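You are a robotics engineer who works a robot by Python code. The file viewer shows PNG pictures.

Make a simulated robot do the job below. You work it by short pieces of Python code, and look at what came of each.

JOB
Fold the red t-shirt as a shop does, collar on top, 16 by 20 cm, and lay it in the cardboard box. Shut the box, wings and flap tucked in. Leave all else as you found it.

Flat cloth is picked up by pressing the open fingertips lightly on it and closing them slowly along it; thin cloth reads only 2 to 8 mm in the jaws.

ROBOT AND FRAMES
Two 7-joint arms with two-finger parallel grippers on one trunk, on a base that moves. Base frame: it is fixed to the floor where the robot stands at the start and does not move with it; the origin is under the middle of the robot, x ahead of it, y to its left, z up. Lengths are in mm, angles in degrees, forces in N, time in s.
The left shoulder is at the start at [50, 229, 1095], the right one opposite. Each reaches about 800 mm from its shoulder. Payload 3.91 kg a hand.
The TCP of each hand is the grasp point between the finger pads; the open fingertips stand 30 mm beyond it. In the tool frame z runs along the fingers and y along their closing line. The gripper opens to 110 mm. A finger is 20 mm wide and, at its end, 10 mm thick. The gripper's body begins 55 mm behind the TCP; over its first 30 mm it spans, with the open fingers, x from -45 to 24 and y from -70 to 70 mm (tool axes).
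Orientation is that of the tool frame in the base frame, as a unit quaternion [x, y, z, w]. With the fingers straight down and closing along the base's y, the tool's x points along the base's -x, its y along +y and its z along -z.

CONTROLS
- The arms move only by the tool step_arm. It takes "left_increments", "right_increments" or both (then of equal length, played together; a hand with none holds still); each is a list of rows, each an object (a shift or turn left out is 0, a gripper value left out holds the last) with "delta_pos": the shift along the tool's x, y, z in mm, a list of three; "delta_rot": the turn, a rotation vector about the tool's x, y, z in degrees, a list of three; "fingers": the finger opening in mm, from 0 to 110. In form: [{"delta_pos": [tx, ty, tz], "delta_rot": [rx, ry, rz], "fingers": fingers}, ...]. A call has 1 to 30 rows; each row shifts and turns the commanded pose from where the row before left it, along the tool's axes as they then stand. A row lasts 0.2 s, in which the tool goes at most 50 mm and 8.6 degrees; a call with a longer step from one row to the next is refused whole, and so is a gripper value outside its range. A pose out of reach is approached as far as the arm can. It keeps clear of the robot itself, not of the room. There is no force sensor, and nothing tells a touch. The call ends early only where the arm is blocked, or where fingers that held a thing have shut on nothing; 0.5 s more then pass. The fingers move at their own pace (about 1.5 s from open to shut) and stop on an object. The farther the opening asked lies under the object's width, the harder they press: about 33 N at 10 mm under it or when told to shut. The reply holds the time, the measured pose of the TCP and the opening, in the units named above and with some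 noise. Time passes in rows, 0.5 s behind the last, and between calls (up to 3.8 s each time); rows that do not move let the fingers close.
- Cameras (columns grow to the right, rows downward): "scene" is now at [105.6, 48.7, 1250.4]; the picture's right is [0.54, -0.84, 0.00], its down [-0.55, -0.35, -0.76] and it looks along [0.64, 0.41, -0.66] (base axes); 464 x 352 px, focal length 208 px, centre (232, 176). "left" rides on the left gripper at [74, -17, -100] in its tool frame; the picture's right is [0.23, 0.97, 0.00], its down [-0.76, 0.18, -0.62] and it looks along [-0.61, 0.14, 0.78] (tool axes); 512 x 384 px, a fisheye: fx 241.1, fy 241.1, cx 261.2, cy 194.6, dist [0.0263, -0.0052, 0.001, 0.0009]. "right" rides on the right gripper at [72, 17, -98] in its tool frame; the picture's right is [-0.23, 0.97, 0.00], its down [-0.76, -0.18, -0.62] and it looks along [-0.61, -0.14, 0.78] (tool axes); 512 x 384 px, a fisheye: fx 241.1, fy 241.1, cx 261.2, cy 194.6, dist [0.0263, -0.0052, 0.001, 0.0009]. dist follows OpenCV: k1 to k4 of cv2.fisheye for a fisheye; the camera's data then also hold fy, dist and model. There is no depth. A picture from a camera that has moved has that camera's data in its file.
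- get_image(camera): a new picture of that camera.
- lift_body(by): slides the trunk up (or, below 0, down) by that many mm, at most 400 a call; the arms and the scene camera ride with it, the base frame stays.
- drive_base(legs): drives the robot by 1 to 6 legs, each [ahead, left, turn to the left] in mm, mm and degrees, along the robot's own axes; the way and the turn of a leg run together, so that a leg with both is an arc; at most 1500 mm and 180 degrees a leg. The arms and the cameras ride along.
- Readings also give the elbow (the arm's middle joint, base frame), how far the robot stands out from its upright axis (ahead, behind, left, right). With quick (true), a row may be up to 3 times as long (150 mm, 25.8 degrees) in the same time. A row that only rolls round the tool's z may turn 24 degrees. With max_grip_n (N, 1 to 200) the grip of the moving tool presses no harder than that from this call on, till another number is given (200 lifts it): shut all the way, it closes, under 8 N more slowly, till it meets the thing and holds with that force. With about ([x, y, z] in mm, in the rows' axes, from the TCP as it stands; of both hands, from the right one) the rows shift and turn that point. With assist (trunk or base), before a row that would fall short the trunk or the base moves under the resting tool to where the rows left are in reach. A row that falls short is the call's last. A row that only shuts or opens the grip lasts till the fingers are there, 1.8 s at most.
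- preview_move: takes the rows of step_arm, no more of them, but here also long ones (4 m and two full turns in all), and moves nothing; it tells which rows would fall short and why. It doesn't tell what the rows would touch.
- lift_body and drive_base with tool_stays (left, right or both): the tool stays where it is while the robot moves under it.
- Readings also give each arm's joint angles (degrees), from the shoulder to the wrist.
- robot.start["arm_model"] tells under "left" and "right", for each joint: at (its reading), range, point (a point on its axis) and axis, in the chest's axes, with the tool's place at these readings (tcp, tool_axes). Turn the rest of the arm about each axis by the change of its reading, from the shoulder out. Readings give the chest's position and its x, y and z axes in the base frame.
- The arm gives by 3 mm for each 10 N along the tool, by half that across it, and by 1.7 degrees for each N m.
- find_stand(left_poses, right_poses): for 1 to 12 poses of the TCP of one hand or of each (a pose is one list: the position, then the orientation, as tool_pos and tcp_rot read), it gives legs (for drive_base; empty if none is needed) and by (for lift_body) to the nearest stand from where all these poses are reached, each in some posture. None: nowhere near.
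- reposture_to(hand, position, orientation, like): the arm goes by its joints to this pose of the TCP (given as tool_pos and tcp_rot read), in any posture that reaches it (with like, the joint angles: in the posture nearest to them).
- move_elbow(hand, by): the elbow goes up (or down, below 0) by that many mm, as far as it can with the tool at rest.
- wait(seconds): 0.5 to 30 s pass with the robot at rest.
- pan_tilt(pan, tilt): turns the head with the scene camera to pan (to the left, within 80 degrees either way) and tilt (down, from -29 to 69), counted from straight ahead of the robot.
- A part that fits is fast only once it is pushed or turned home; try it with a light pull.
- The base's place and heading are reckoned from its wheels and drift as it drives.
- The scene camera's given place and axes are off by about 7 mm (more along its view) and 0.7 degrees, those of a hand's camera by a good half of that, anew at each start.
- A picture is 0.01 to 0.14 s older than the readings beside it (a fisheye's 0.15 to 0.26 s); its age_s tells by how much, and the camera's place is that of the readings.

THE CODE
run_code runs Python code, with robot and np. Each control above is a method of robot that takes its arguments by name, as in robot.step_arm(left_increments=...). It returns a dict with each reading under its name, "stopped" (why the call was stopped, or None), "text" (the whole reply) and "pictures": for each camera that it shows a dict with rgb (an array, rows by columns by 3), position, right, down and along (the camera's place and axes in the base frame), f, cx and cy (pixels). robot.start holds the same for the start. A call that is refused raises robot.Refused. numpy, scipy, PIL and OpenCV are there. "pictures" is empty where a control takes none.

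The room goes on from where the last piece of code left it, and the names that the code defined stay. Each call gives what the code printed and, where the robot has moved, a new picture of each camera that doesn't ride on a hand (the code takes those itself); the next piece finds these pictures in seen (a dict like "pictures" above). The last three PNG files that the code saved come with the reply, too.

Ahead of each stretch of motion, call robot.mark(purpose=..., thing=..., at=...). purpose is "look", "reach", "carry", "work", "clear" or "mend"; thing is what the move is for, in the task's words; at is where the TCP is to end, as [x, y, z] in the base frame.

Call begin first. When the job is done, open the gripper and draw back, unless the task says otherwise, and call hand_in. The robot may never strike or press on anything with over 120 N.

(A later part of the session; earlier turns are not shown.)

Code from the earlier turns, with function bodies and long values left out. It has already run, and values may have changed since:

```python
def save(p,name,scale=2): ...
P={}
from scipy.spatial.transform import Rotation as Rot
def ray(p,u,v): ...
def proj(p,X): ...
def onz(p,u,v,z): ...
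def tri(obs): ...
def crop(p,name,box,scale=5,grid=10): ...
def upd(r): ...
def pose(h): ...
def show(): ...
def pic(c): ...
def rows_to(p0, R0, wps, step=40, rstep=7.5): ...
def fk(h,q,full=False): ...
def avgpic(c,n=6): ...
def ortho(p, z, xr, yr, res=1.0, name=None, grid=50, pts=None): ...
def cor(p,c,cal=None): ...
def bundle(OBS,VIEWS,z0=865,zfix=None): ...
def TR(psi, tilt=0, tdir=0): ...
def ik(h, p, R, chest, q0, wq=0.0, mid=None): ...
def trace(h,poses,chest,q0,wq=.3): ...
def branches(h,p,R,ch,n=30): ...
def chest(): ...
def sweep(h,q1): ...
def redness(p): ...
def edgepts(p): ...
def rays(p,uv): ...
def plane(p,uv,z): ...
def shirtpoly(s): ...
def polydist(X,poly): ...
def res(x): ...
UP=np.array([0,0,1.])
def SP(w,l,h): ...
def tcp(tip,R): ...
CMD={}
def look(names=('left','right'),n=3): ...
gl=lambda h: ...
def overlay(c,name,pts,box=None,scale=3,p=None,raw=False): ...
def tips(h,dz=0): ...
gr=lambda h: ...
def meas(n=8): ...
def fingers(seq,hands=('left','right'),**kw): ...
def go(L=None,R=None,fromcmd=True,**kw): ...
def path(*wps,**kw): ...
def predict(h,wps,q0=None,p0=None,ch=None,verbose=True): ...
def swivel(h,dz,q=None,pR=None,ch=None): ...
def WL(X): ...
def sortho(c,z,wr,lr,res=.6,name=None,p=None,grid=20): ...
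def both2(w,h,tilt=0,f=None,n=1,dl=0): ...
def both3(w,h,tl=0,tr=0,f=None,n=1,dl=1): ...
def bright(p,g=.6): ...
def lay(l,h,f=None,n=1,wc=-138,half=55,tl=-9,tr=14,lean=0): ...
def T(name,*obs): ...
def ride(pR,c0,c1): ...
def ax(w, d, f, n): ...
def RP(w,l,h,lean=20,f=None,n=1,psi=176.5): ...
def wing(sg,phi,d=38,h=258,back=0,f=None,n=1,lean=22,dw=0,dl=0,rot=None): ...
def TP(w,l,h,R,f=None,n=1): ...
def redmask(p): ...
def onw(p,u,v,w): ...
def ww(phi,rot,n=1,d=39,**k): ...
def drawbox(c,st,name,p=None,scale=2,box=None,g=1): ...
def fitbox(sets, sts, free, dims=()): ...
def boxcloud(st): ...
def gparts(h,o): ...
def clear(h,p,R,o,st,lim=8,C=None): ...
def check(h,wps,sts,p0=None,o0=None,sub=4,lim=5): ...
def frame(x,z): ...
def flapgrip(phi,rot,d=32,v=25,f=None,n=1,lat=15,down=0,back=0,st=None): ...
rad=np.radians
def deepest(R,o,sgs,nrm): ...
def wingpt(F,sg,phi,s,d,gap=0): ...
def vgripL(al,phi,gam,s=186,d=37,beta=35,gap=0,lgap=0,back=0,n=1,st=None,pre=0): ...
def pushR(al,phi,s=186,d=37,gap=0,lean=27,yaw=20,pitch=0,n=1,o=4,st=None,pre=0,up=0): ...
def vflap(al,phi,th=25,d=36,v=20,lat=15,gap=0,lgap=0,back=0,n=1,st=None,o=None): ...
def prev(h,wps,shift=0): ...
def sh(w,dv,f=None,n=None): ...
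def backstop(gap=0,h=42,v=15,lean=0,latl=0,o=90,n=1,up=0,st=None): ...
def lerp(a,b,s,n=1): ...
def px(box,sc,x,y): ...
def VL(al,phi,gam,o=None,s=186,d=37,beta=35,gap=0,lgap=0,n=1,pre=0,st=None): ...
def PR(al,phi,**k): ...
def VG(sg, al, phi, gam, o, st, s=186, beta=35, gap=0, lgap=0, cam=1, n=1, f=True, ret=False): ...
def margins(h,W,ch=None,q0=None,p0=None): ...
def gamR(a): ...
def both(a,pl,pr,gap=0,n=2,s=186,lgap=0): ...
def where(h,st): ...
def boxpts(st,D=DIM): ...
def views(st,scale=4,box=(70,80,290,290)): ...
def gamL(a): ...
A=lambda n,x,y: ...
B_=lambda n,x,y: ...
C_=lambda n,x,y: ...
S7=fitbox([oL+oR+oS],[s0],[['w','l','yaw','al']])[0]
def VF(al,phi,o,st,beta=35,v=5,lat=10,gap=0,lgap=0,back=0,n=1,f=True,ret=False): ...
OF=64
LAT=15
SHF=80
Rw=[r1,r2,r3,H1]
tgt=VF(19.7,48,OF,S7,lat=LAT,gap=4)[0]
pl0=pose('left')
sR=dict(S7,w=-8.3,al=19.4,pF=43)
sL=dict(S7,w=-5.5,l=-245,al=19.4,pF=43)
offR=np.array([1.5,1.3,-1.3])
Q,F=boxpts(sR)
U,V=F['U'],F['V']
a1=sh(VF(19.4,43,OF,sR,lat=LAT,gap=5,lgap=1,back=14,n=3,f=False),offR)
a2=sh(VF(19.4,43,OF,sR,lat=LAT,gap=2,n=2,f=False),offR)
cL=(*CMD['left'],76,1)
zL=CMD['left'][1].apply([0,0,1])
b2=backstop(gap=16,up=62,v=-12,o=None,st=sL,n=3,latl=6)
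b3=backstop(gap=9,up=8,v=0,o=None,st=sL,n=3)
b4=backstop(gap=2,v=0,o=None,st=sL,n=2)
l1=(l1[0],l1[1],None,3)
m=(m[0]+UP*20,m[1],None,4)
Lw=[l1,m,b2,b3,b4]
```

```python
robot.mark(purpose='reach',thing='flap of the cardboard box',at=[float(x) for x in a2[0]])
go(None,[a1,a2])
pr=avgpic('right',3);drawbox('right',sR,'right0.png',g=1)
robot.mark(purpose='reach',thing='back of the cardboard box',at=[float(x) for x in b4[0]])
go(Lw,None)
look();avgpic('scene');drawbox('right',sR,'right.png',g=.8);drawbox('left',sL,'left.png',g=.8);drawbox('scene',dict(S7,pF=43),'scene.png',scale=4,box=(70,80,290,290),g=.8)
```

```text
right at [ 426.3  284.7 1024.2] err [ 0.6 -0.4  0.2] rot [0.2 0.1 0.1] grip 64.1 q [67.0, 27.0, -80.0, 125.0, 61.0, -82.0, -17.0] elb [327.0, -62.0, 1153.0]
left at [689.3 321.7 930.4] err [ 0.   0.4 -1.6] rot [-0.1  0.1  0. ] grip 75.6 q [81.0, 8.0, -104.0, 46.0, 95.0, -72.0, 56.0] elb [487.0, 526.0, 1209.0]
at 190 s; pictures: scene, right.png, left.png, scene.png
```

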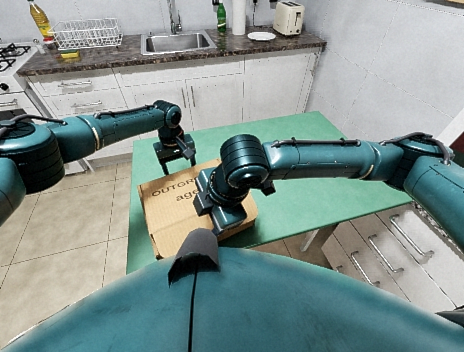

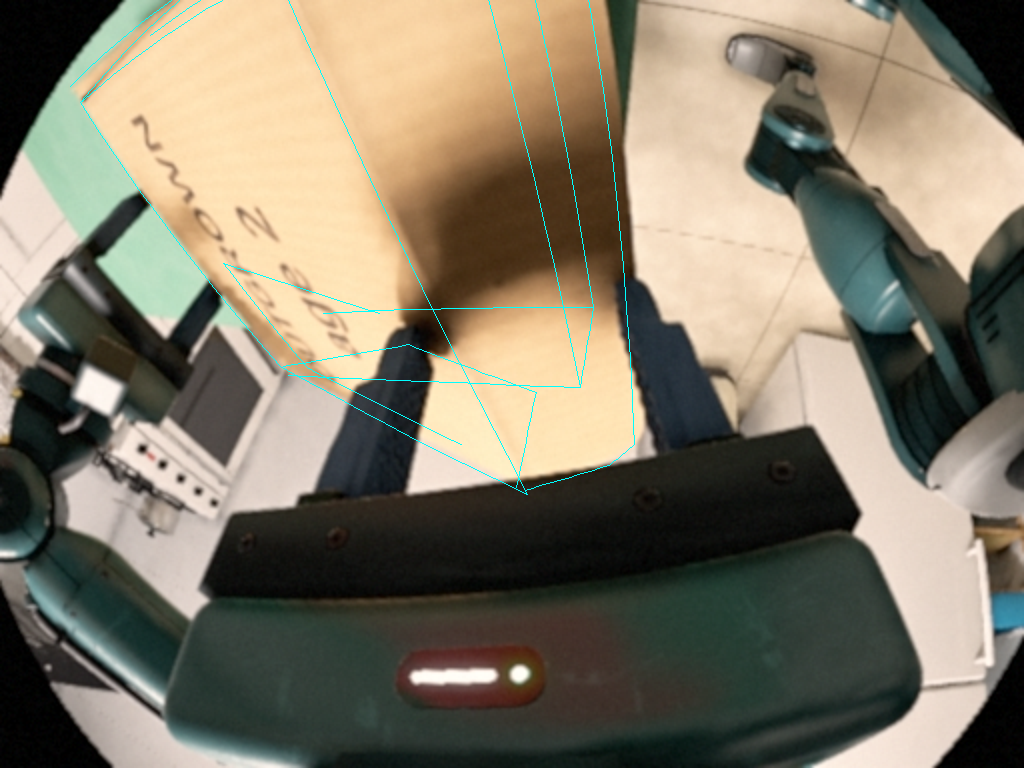

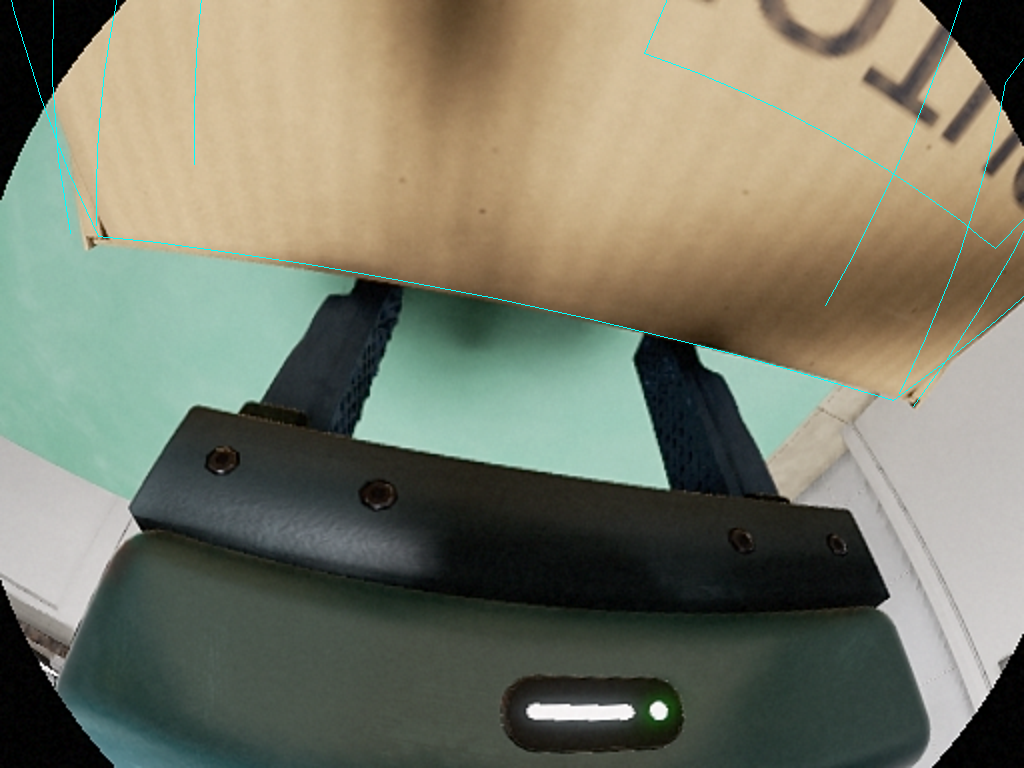

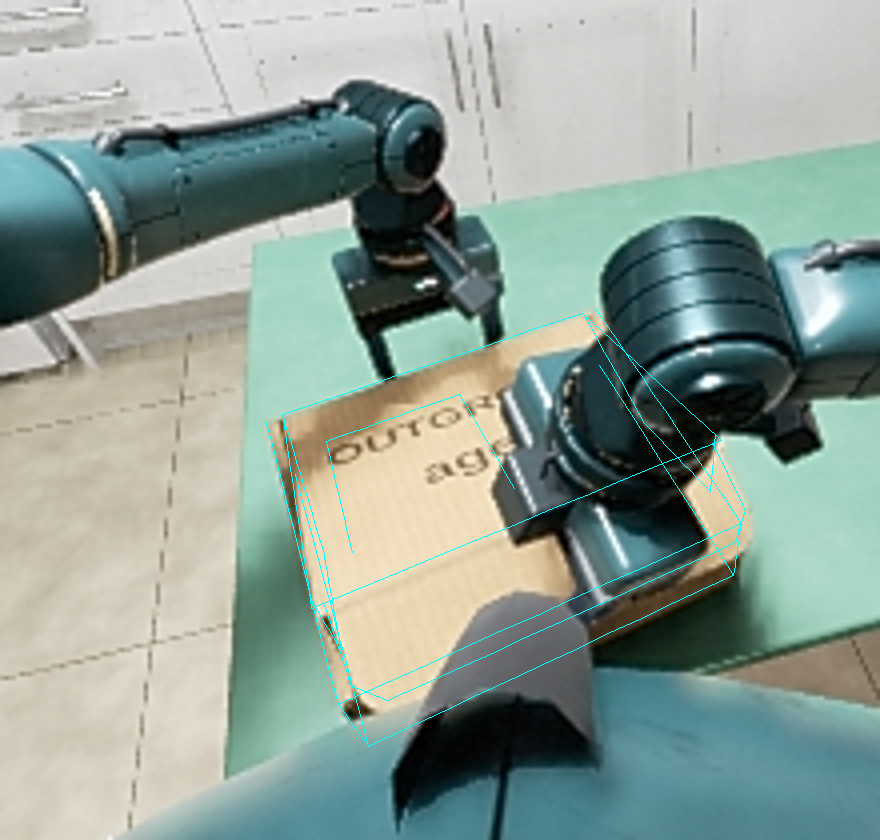

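```python
p=avgpic('right',10);crop(bright(p,.55),'a.png',(270,100,370,200),9)
p2=avgpic('scene',10);crop(bright(p2,.7),'b.png',(190,190,270,260),11)
c=cor(p,'right');pp,R=pose('right')
for x in(-10,10):
    for y in(32,42):
        for k in(1,-1):print(x,k*y,proj(c,pp+R.apply([x,k*y,30])).round(1))
```

```text
-10 32 [309.3 166.4]
-10 -32 [216.9 184. ]
-10 42 [324.  163.7]
-10 -42 [203.7 186.7]
10 32 [305.6 139.4]
10 -32 [207.1 159.7]
10 42 [321.4 136.6]
10 -42 [193.2 162.9]
at 190 s; pictures: a.png, b.png
```

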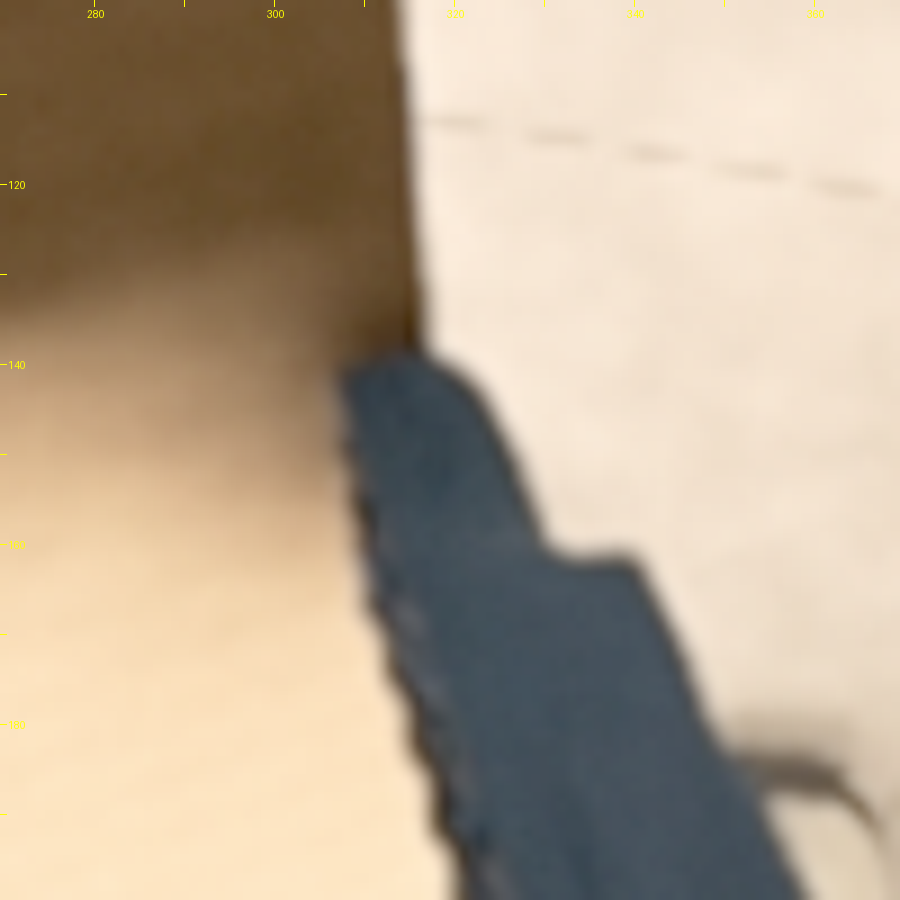

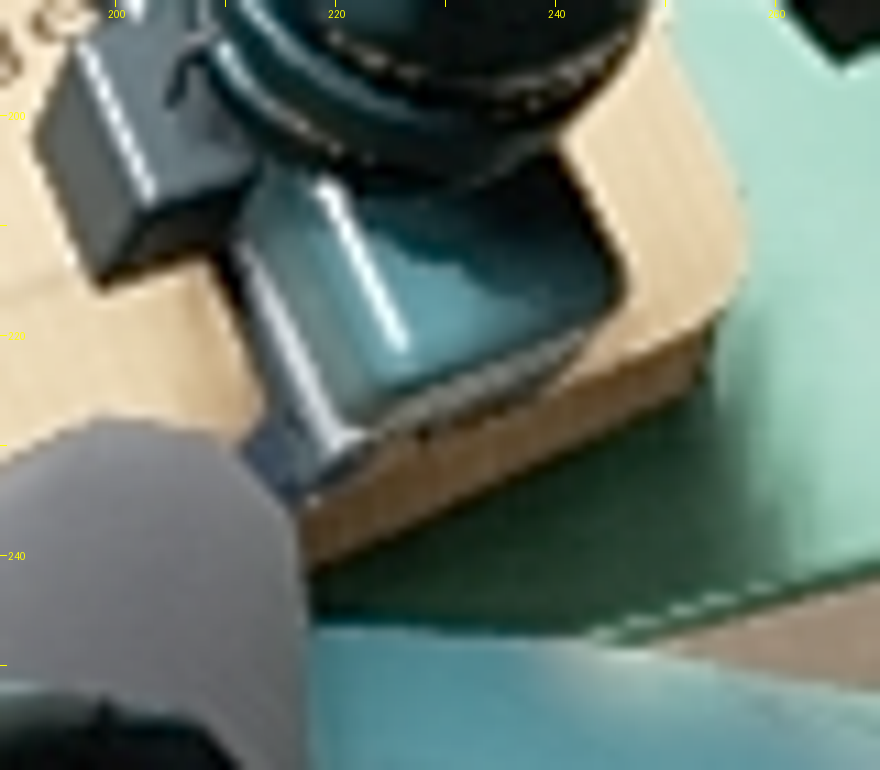

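```python
def vf(a,ph,b=35,n=2,**k): return sh(VF(a,ph,OF,sR,beta=b,lat=LAT,n=n,f=False,**k),offR*.6)
W=[vf(19.3,54,30,n=3),vf(19,68,33),vf(18.6,82),vf(18.3,96),vf(18,110,n=3)]
mg=margins('right',W);print(mg[:2]);assert mg[0]>=4
robot.mark(purpose='work',thing='flap of the cardboard box',at=[float(x) for x in vf(10.5,106)[0]])
go(None,W)
print('left give',(pose('left')[0]-CMD['left'][0]).round(1))
look();avgpic('scene');s_=dict(al=18,pF=104);drawbox('right',dict(sR,**s_),'right.png',g=.7);drawbox('left',dict(sL,**s_),'left.png',g=.8);drawbox('scene',dict(S7,**s_),'scene.png',scale=5,box=(110,130,290,280),g=.8)
```

```text
(21, np.float64(0.0))
right at [ 473.2  290.9 1002. ] err [-1.5  0.1  0.6] rot [-0.1  0.9  0. ] grip 65.0 q [66.0, 24.0, -81.0, 114.0, 60.0, -77.0, -24.0] elb [334.0, -48.0, 1146.0]
left give [ 3.1  1.6 -0.3]
at 193 s; pictures: scene, right.png, left.png, scene.png
```

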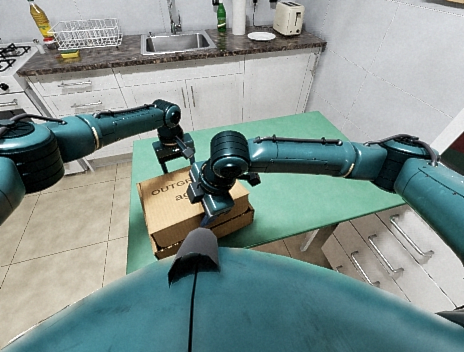

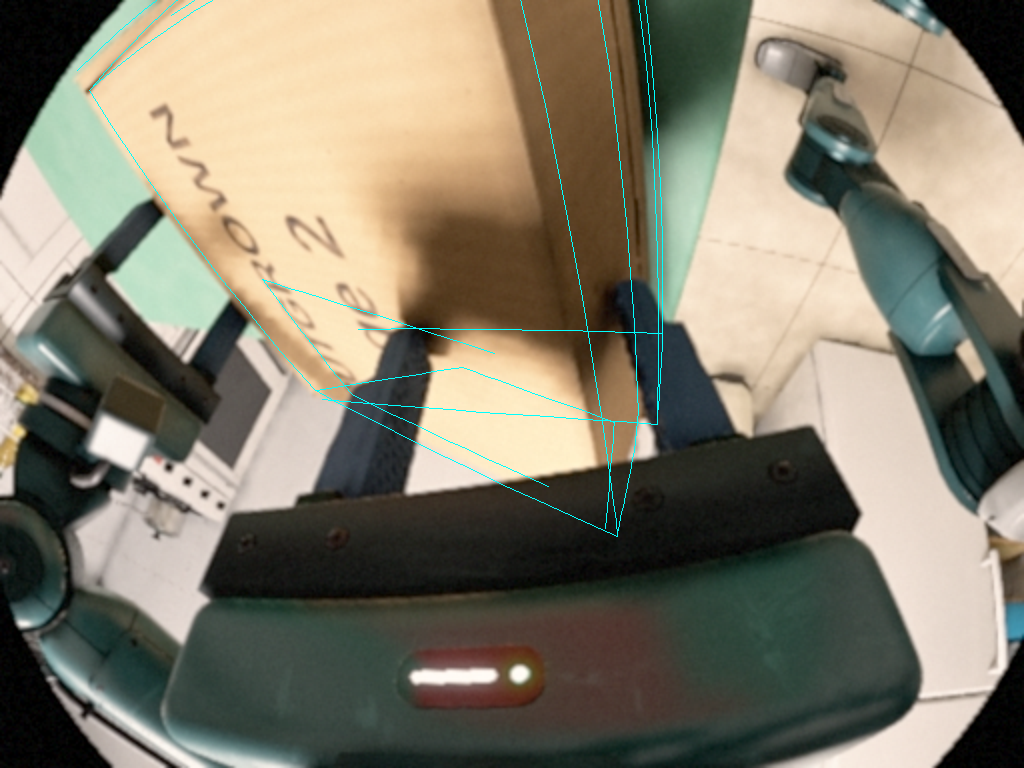

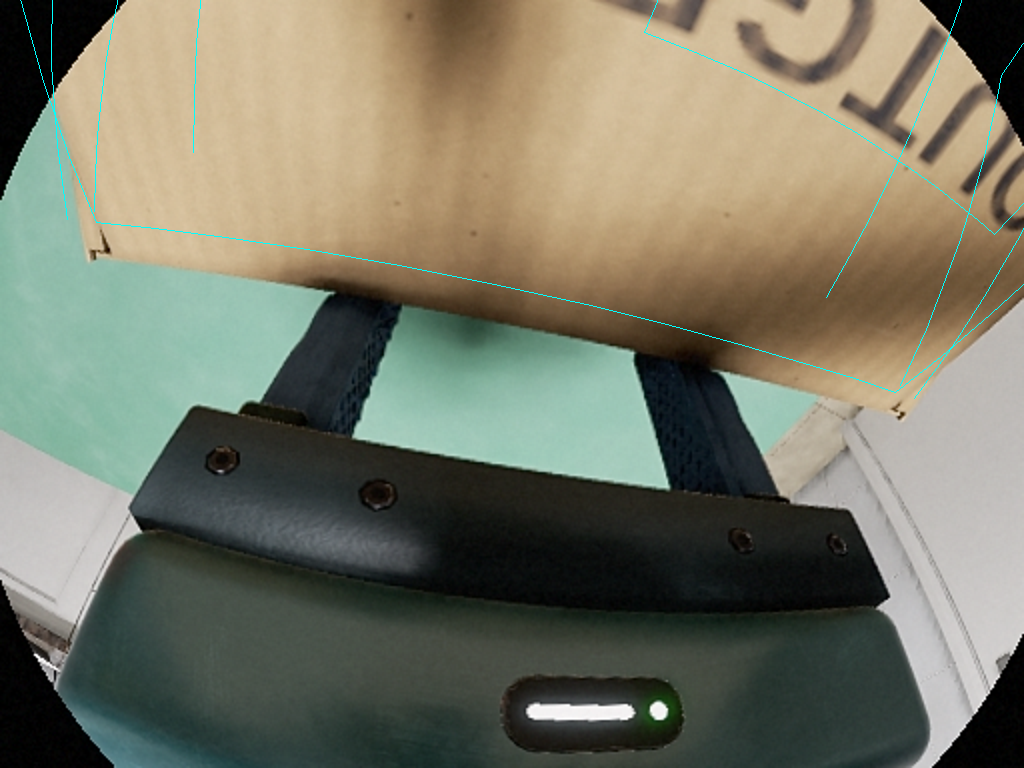

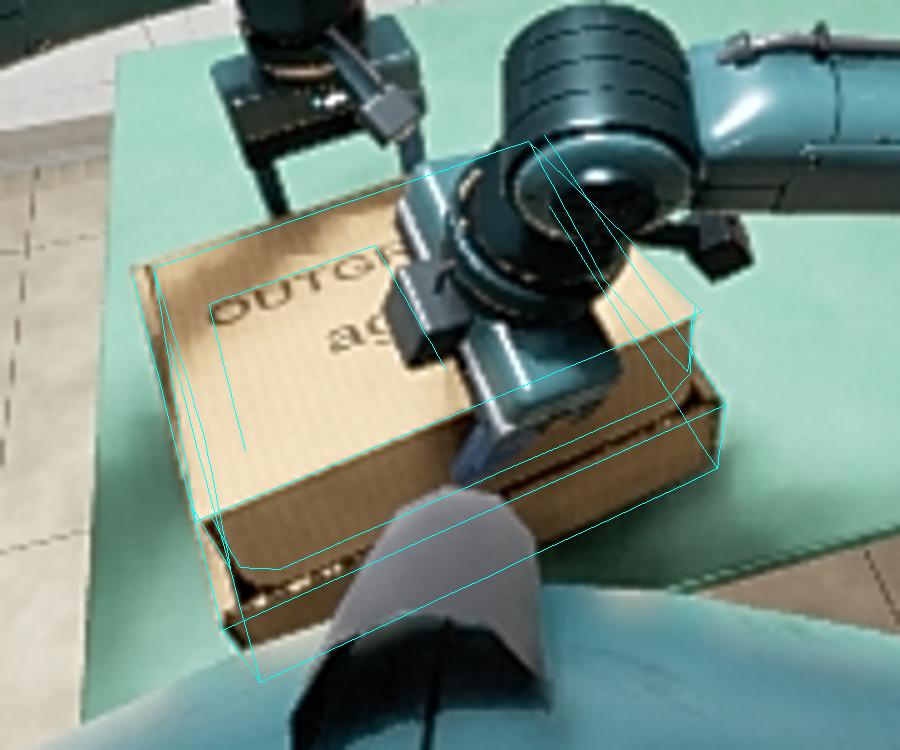

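```python
p=avgpic('right',10);crop(bright(p,.6),'a.png',(230,0,360,240),4)
p2=avgpic('scene',10);crop(bright(p2,.7),'b.png',(135,215,200,270),13);crop(bright(p2,.7),'c.png',(205,175,270,235),13)
```

```text
at 193 s; pictures: a.png, b.png, c.png
```

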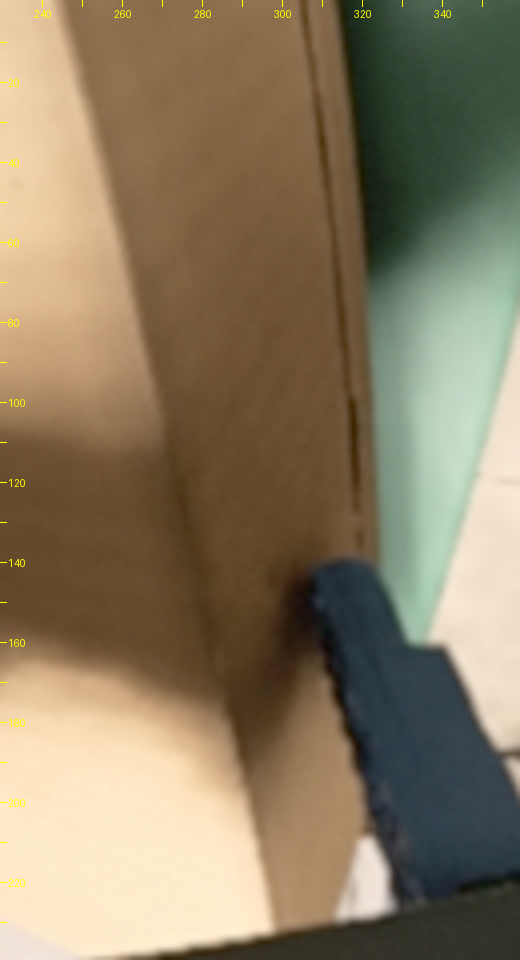

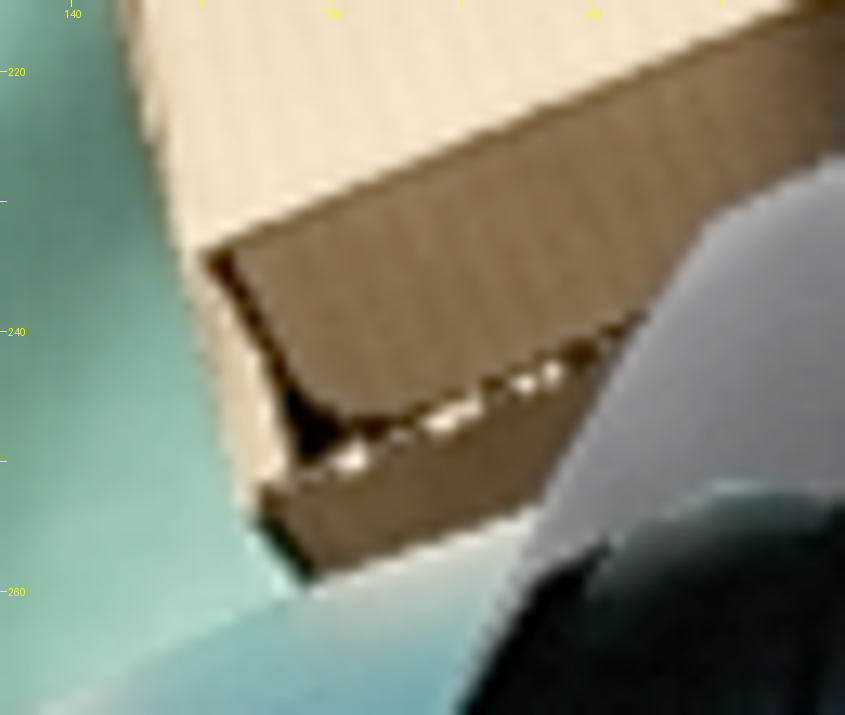

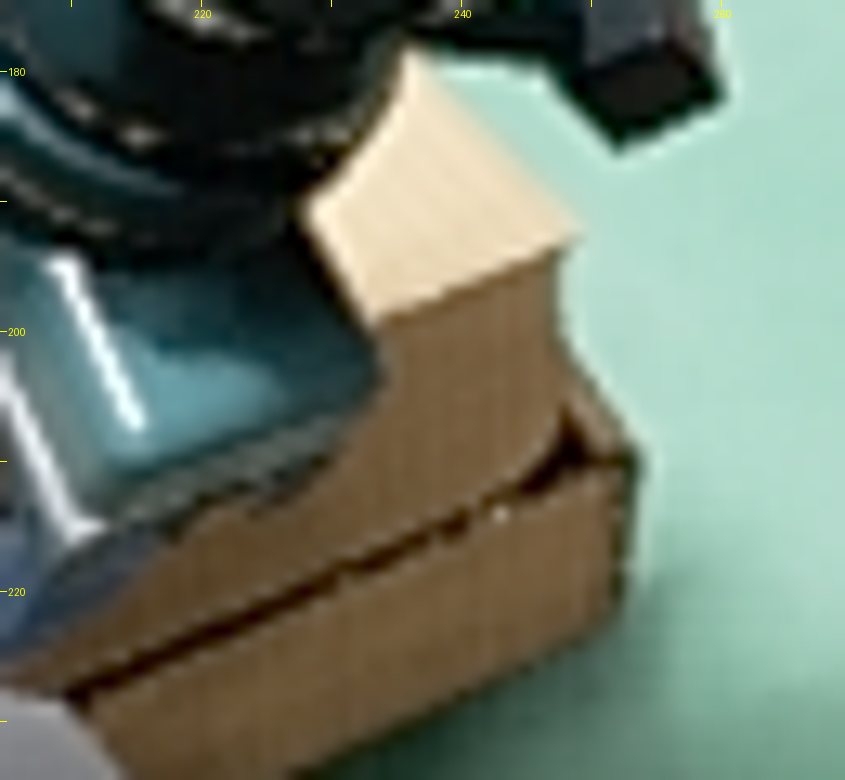

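```python
cr,cs=cor(p,'right'),cor(p2,'scene');Q,F=boxpts(S7);U,V=F['U'],F['V'];B0=F['B'](0,0,0)
def ray2(c,pts):
    o=np.array(c['position'])-B0;an=[]
    for u,v in pts:
        _,d=ray(c,u,v);an.append(np.arctan2(d@U,-d[2]))
    return np.array([o@U,o[2]]),np.mean(an),np.degrees(an).round(2)
def inter(a,b):
    d1=np.array([np.sin(a[1]),-np.cos(a[1])]);d2=np.array([np.sin(b[1]),-np.cos(b[1])]);t=np.linalg.solve(np.stack([d1,-d2],1),b[0]-a[0]);return a[0]+t[0]*d1
ath=lambda a,h:a[0][0]+np.tan(a[1])*(a[0][1]-h)
Rc=ray2(cr,[(245,0),(270,100),(298,232)]);Rt=ray2(cr,[(305.5,0),(317,100),(318.5,130)]);Ro=ray2(cr,[(314.5,0),(322.5,100),(324,138)])
Sc=ray2(cs,[(150,234),(195,214.5),(233,199.5),(248.5,192.5)]);St=ray2(cs,[(163,246.3),(244,211.3),(210,227)]);Sw=ray2(cs,[(161,250),(176,243.7),(243,213.7)]);Sb=ray2(cs,[(230,233.5),(251.5,222.5)])
for n,r in(('Rc',Rc),('Rt',Rt),('Ro',Ro),('Sc',Sc),('St',St),('Sw',Sw),('Sb',Sb)):print(n,r[0].round(1),r[2])
print('crease',inter(Rc,Sc).round(1),'tip',inter(Rt,St).round(1),'wall top at h67 (scene)',ath(Sw,67).round(1),'wall foot (scene)',ath(Sb,0).round(1),'Ro at h0/h67',ath(Ro,0).round(1),ath(Ro,67).round(1),'Rt at h67',ath(Rt,67).round(1))
pp,R=pose('right')
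for k in(1,-1):
    X=pp+R.apply([-8.5,k*32.5,29])-B0;print(k,round(X@U,1),round(X[2],1))
```

```text
Rc [-243.5  213.9] [17.69 17.69 17.53]
Rt [-243.5  213.9] [5.05 5.05 5.23]
Ro [-243.5  213.9] [3.14 3.55 3.66]
Sc [-480.4  543.7] [32.47 32.67 32.48 32.63]
St [-480.4  543.7] [28.4  28.22 28.06]
Sw [-480.4  543.7] [27.77 27.68 27.73]
Sb [-480.4  543.7] [24.32 24.56]
crease [-217.5  132. ] tip [-231.6   80.1] wall top at h67 (scene) -229.9 wall foot (scene) -233.3 Ro at h0/h67 -230.6 -234.7 Rt at h67 -230.4
1 -227.2 108.2
-1 -164.7 126.2
at 193 s; pictures: none, as the robot has not moved
```

```python
S8=dict(S7,w=S7['w']+5,al=18.1,pF=98);Q,F=boxpts(S8);Hh=F['H']
def abouthinge(w,da,n=2):
    Rr=Rot.from_rotvec(F['V']*rad(da))
    if (Rr.apply(F['S'])[2]-F['S'][2])*da<0: Rr=Rr.inv()
    return (Hh+Rr.apply(w[0]-Hh),Rr*w[1],None,n)
w0=(CMD['right'][0]-F['S']*7.5,CMD['right'][1],None,3)
go(None,[abouthinge(w0,-.6,3),abouthinge(w0,-2.8,2)])
print('left give',(pose('left')[0]-CMD['left'][0]).round(1))
p=avgpic('right',10);crop(bright(p,.6),'a.png',(200,0,380,240),4)
p2=avgpic('scene',10);crop(bright(p2,.7),'b.png',(135,215,200,270),13);crop(bright(p2,.7),'c.png',(205,175,270,235),13)
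```

```text
right at [476.9 291.8 989.6] err [-1.7  0.5  0.3] rot [-0.1  0.5  0.4] grip 64.8 q [64.0, 25.0, -82.0, 114.0, 56.0, -75.0, -24.0] elb [329.0, -49.0, 1140.0]
left give [ 3.1  1.6 -0.4]
at 194 s; pictures: scene, a.png, b.png, c.png
```

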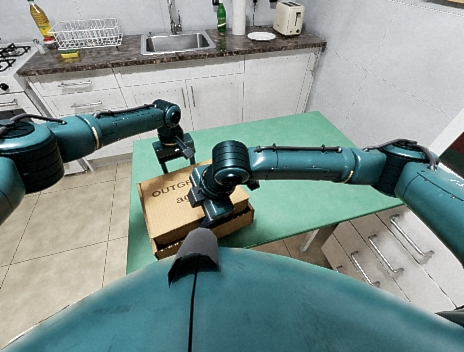

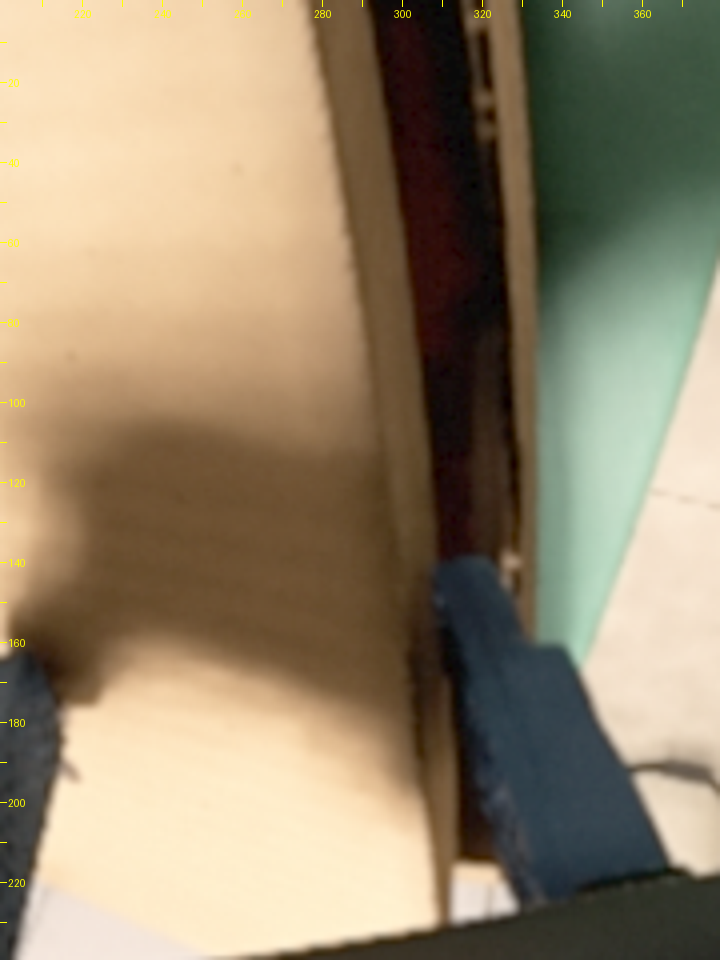

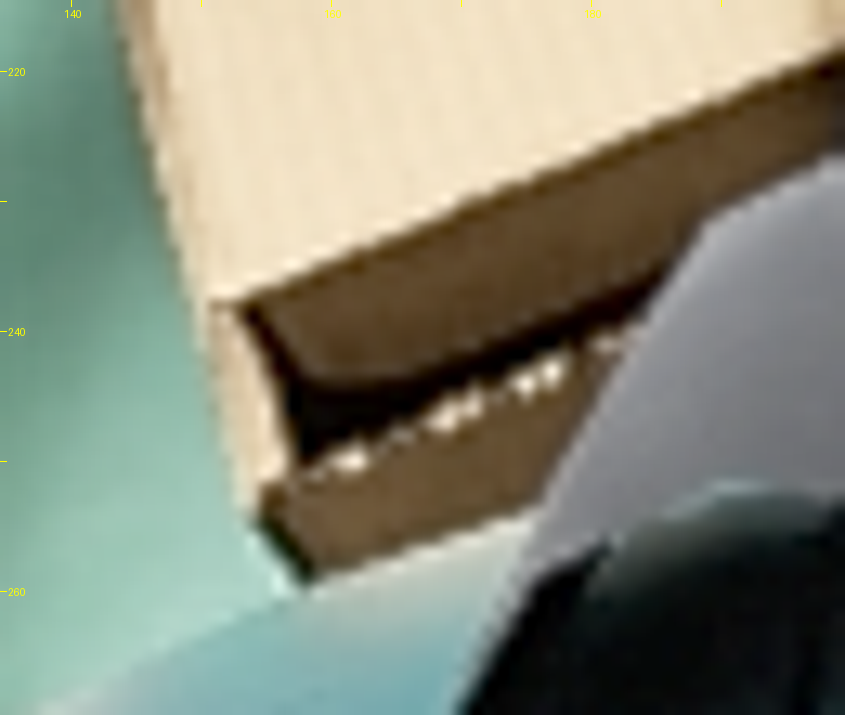

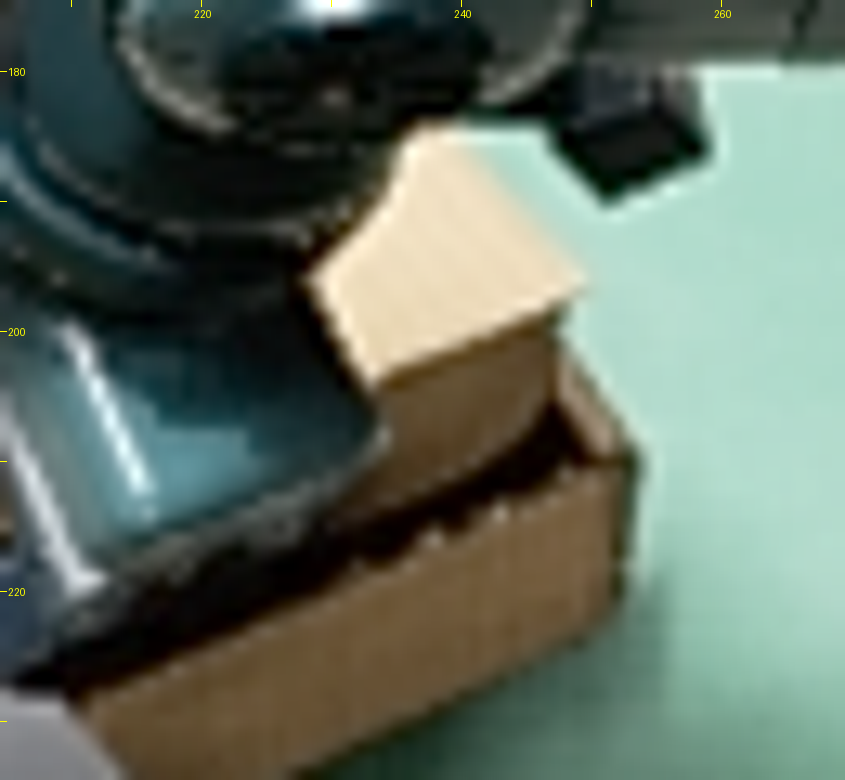

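```python
w1=abouthinge(w0,-5.3,2);w2=abouthinge((w0[0]+F['S']*2,w0[1]),-7.7,3)
Fa=boxpts(dict(S8,al=10.4))[1];k=1 if w2[1].apply([0,1,0])@Fa['S']>0 else -1
ci=w2[0]+deepest(w2[1],OF,[-k],-Fa['N'])-Hh;SI,VI,NI=ci@Fa['S'],ci@Fa['V'],ci@Fa['N'];print('inner contact',SI,VI,NI)
def piv(al,beta,o,lat=LAT,n=2,dn=0,ds=0):
    Fa=boxpts(dict(S8,al=al))[1];b=rad(beta);N,Sd,V=Fa['N'],Fa['S'],Fa['V']
    a=(-N*np.cos(b)+Sd*np.sin(b))*np.cos(rad(lat))+V*np.sin(rad(lat));R=frame(V,-a)
    c=R.apply([-8.5,-k*(o/2+.5),29]);X=Fa['lid'](VI,SI+ds,NI+dn)
    return (X-c,R,o,n)
t=piv(10.4,35,OF);print('consistency',(t[0]-w2[0]).round(1),np.degrees((t[1].inv()*w2[1]).magnitude()).round(1))
W=[w1,w2,piv(10.2,26,72,ds=-1.5),piv(9.3,12,72,lat=12),piv(7.5,-3,72,lat=8)]
sts=[dict(S8,al=12.8,pF=108),dict(S8,al=10.4,pF=105),dict(S8,al=10.2,pF=99),dict(S8,al=9.3,pF=98),dict(S8,al=7.5,pF=96.5)]
for w,s_ in zip(W,sts): print(clear('right',w[0]-offR*.6,w[1],w[2] or OF,dict(s_,w=s_['w']-.5),9))
mg=margins('right',W+[piv(3,-2,48,lat=6),piv(-1,0,48,lat=5)]);print(mg)
```

```text
inner contact 169.36496060957506 3.0756335284579337 1.324535414510517
consistency [  3.9 -16.1  -3.9] 0.1
[('f-', 'lid', -1.2), ('f+', 'flap', -2.3), ('F+', 'flap', 3.4), ('f+', 'walls', 8.1)]
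[('f-', 'lid', -2.4), ('f+', 'flap', -2.6), ('F+', 'flap', 4.1), ('f+', 'walls', -1.2)]
[('f-', 'lid', -4.9), ('f+', 'flap', 1.6), ('F+', 'flap', 7.7), ('f+', 'walls', 4.1)]
[('f+', 'lid', 8.2), ('f-', 'lid', -4.8), ('F+', 'lid', 8.5), ('f+', 'flap', 6.9), ('F+', 'flap', 8.6)]
[('f+', 'lid', 6.7), ('f-', 'lid', -5.3), ('f+', 'flap', 6.7)]
(23, np.float64(0.0), [[63, 26, -84, 115, 50, -73, -22], [61, 27, -85, 117, 46, -71, -21], [63, 27, -83, 112, 59, -73, -27], [67, 21, -81, 103, 73, -83, -30], [70, 14, -81, 90, 83, -92, -34], [69, 14, -84, 91, 77, -89, -33], [68, 16, -86, 96, 70, -85, -29]])
at 194 s; pictures: none, as the robot has not moved
```

```python
w1=abouthinge(w0,-4.7,2);w2=abouthinge((w0[0]+F['S']*1.5,w0[1]),-6.5,2)
Fa=boxpts(dict(S8,al=10.6))[1];ci=w2[0]+deepest(w2[1],OF,[-k],-Fa['N'])-Hh;SI,VI,NI=ci@Fa['S'],ci@Fa['V'],ci@Fa['N'];print('inner contact',SI,VI,NI)
def piv(al,beta,o,lat=LAT,n=2,dn=0,ds=0):
    Fa=boxpts(dict(S8,al=al))[1];b=rad(beta);N,Sd,V=Fa['N'],Fa['S'],Fa['V']
    a=(-N*np.cos(b)+Sd*np.sin(b))*np.cos(rad(lat))+V*np.sin(rad(lat));R=frame(V,-a)
    c=R.apply([8.5,-k*(o/2+.5),29]);X=Fa['lid'](VI,SI+ds,NI+dn)
    return (X-c,R,o,n)
t=piv(10.6,35,OF);e=np.linalg.norm(t[0]-w2[0]);print('consistency',e.round(1),np.degrees((t[1].inv()*w2[1]).magnitude()).round(1))
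W=[w1,w2,piv(10.4,26,70,ds=-1),piv(9.5,12,70,lat=12),piv(7.5,-3,70,lat=8)]
sts=[dict(S8,al=12.4,pF=108),dict(S8,al=10.6,pF=106),dict(S8,al=10.4,pF=99),dict(S8,al=9.5,pF=98),dict(S8,al=7.5,pF=96.5)]
cl_=[clear('right',w[0]-offR*.6,w[1],w[2] or OF,dict(s_,w=s_['w']-.5),9) for w,s_ in zip(W,sts)]
for c in cl_:print(c)
assert e<1.5 and min([x[2] for c in cl_ for x in c if x[1]=='walls']+[9])>2
robot.mark(purpose='work',thing='flap of the cardboard box',at=[float(x) for x in W[-1][0]])
go(None,W)
print('left give',(pose('left')[0]-CMD['left'][0]).round(1))
look();avgpic('scene');s_=dict(S8,w=S8['w']-2,al=7.5,pF=96);drawbox('right',s_,'right.png',g=.7);drawbox('left',s_,'left.png',g=.8);crop(bright(P['scene'],.8),'scene.png',(120,150,280,280),6)
```

```text
inner contact 168.86235798855304 3.0756335284579013 -1.6227662442226825
consistency 0.7 0.9
[('f-', 'lid', 0.5), ('F+', 'lid', 6.8), ('f+', 'flap', -2.9), ('F+', 'flap', 2.5)]
[('f-', 'lid', -0.1), ('F+', 'lid', 8.0), ('f+', 'flap', -2.9), ('F+', 'flap', 3.2), ('f+', 'walls', 3.5)]
[('f-', 'lid', 0.2), ('F+', 'lid', 8.8), ('f+', 'flap', 0.8), ('F+', 'flap', 6.6)]
[('f+', 'lid', 5.1), ('f-', 'lid', -0.0), ('f+', 'flap', 4.3)]
[('f+', 'lid', 6.1), ('f-', 'lid', -0.4), ('f+', 'flap', 5.9)]
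right at [485.  295.8 988.8] err [0.9 0.2 0.3] rot [ 0.2 -0.2 -0.1] grip 69.9 q [69.0, 12.0, -80.0, 88.0, 83.0, -93.0, -32.0] elb [370.0, 14.0, 1157.0]
left give [ 0.2  0.2 -1. ]
at 197 s; pictures: scene, right.png, left.png, scene.png
```

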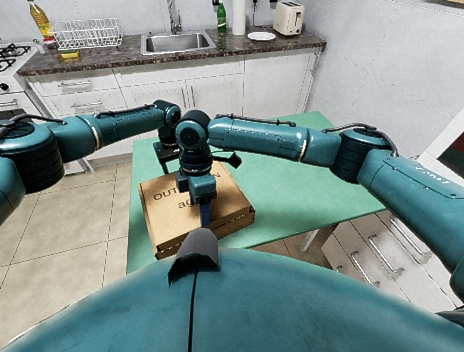

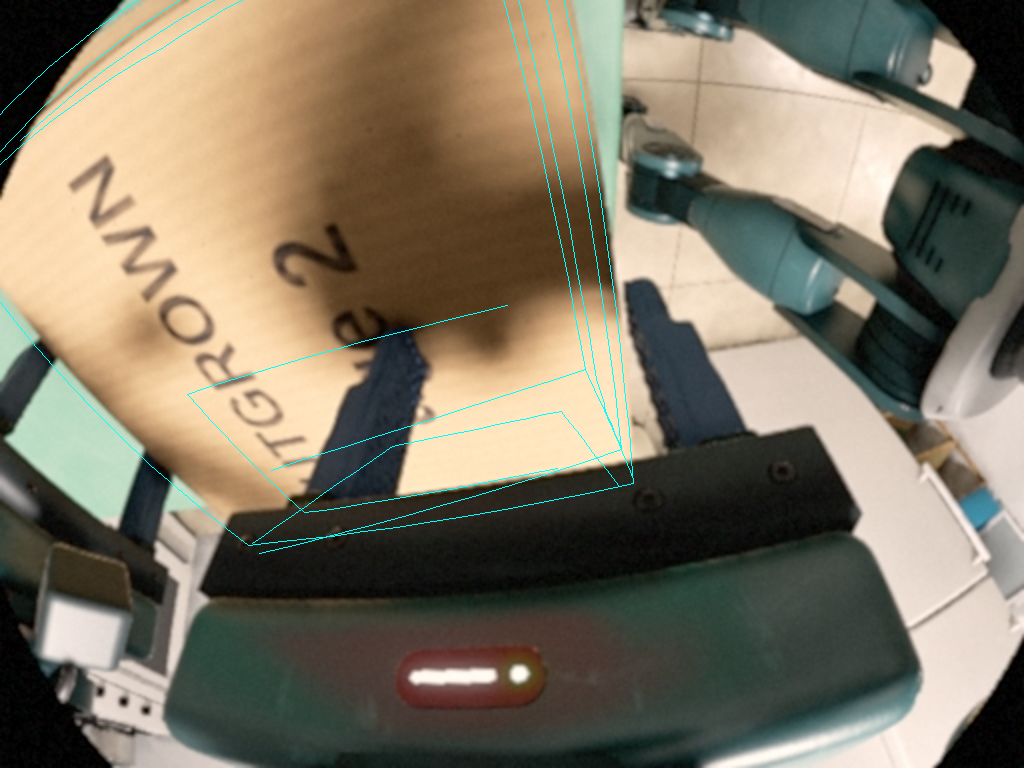

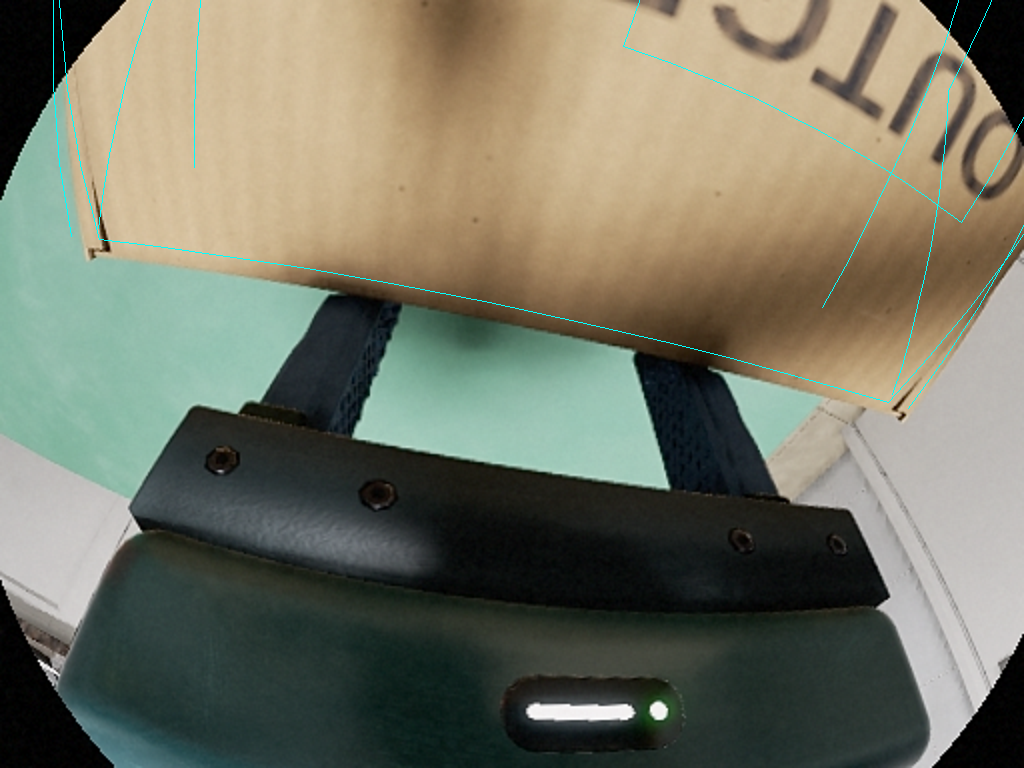

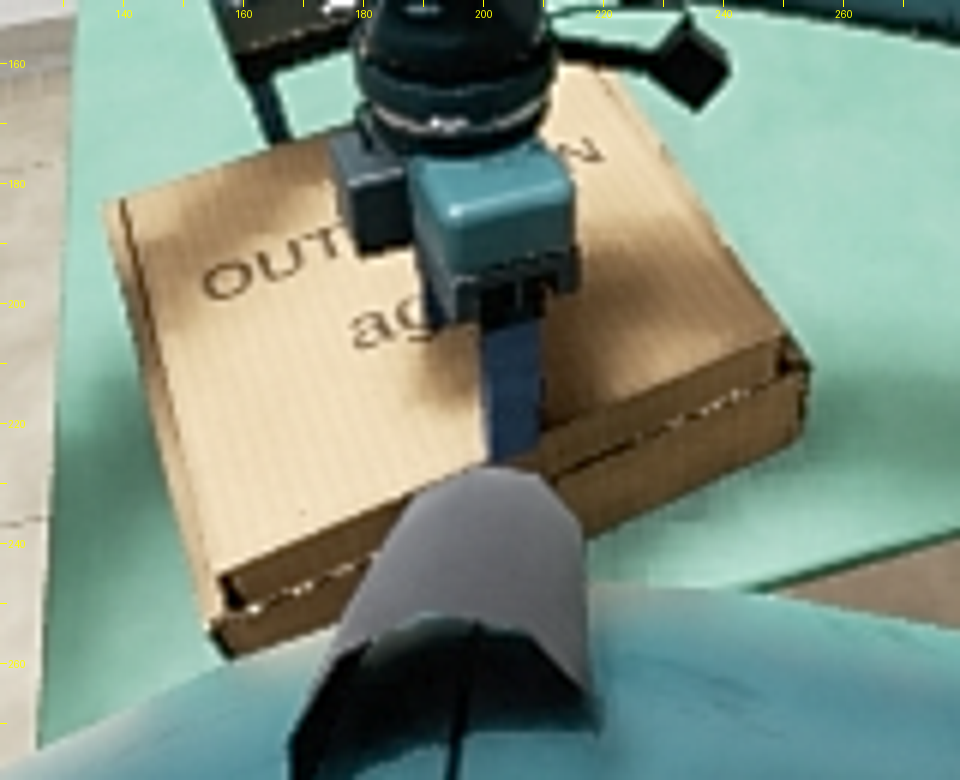

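```python
W=[piv(5,-3,50,lat=6,n=3),piv(2,-1,50,lat=4,n=2),piv(-.8,0,50,lat=3,n=3)]
W=[W[0]]+[(w[0],w[1],None,w[3]) for w in W[1:]]
robot.mark(purpose='work',thing='lid of the cardboard box',at=[float(x) for x in W[-1][0]])
go(None,W)
look();avgpic('scene',10);s_=dict(S8,w=S8['w']-2,al=0,pF=90);drawbox('right',s_,'right.png',g=.7);drawbox('scene',s_,'scene2.png',scale=6,box=(120,150,280,280),g=.8);crop(bright(P['scene'],.8),'scene.png',(120,150,280,280),6)
```

```text
right at [486.6 299.  957.9] err [1.  0.6 0.6] rot [-0.2  0.  -0.1] grip 49.7 q [69.0, 12.0, -87.0, 94.0, 70.0, -87.0, -26.0] elb [368.0, 13.0, 1155.0]
at 199 s; pictures: scene, right.png, scene2.png, scene.png
```

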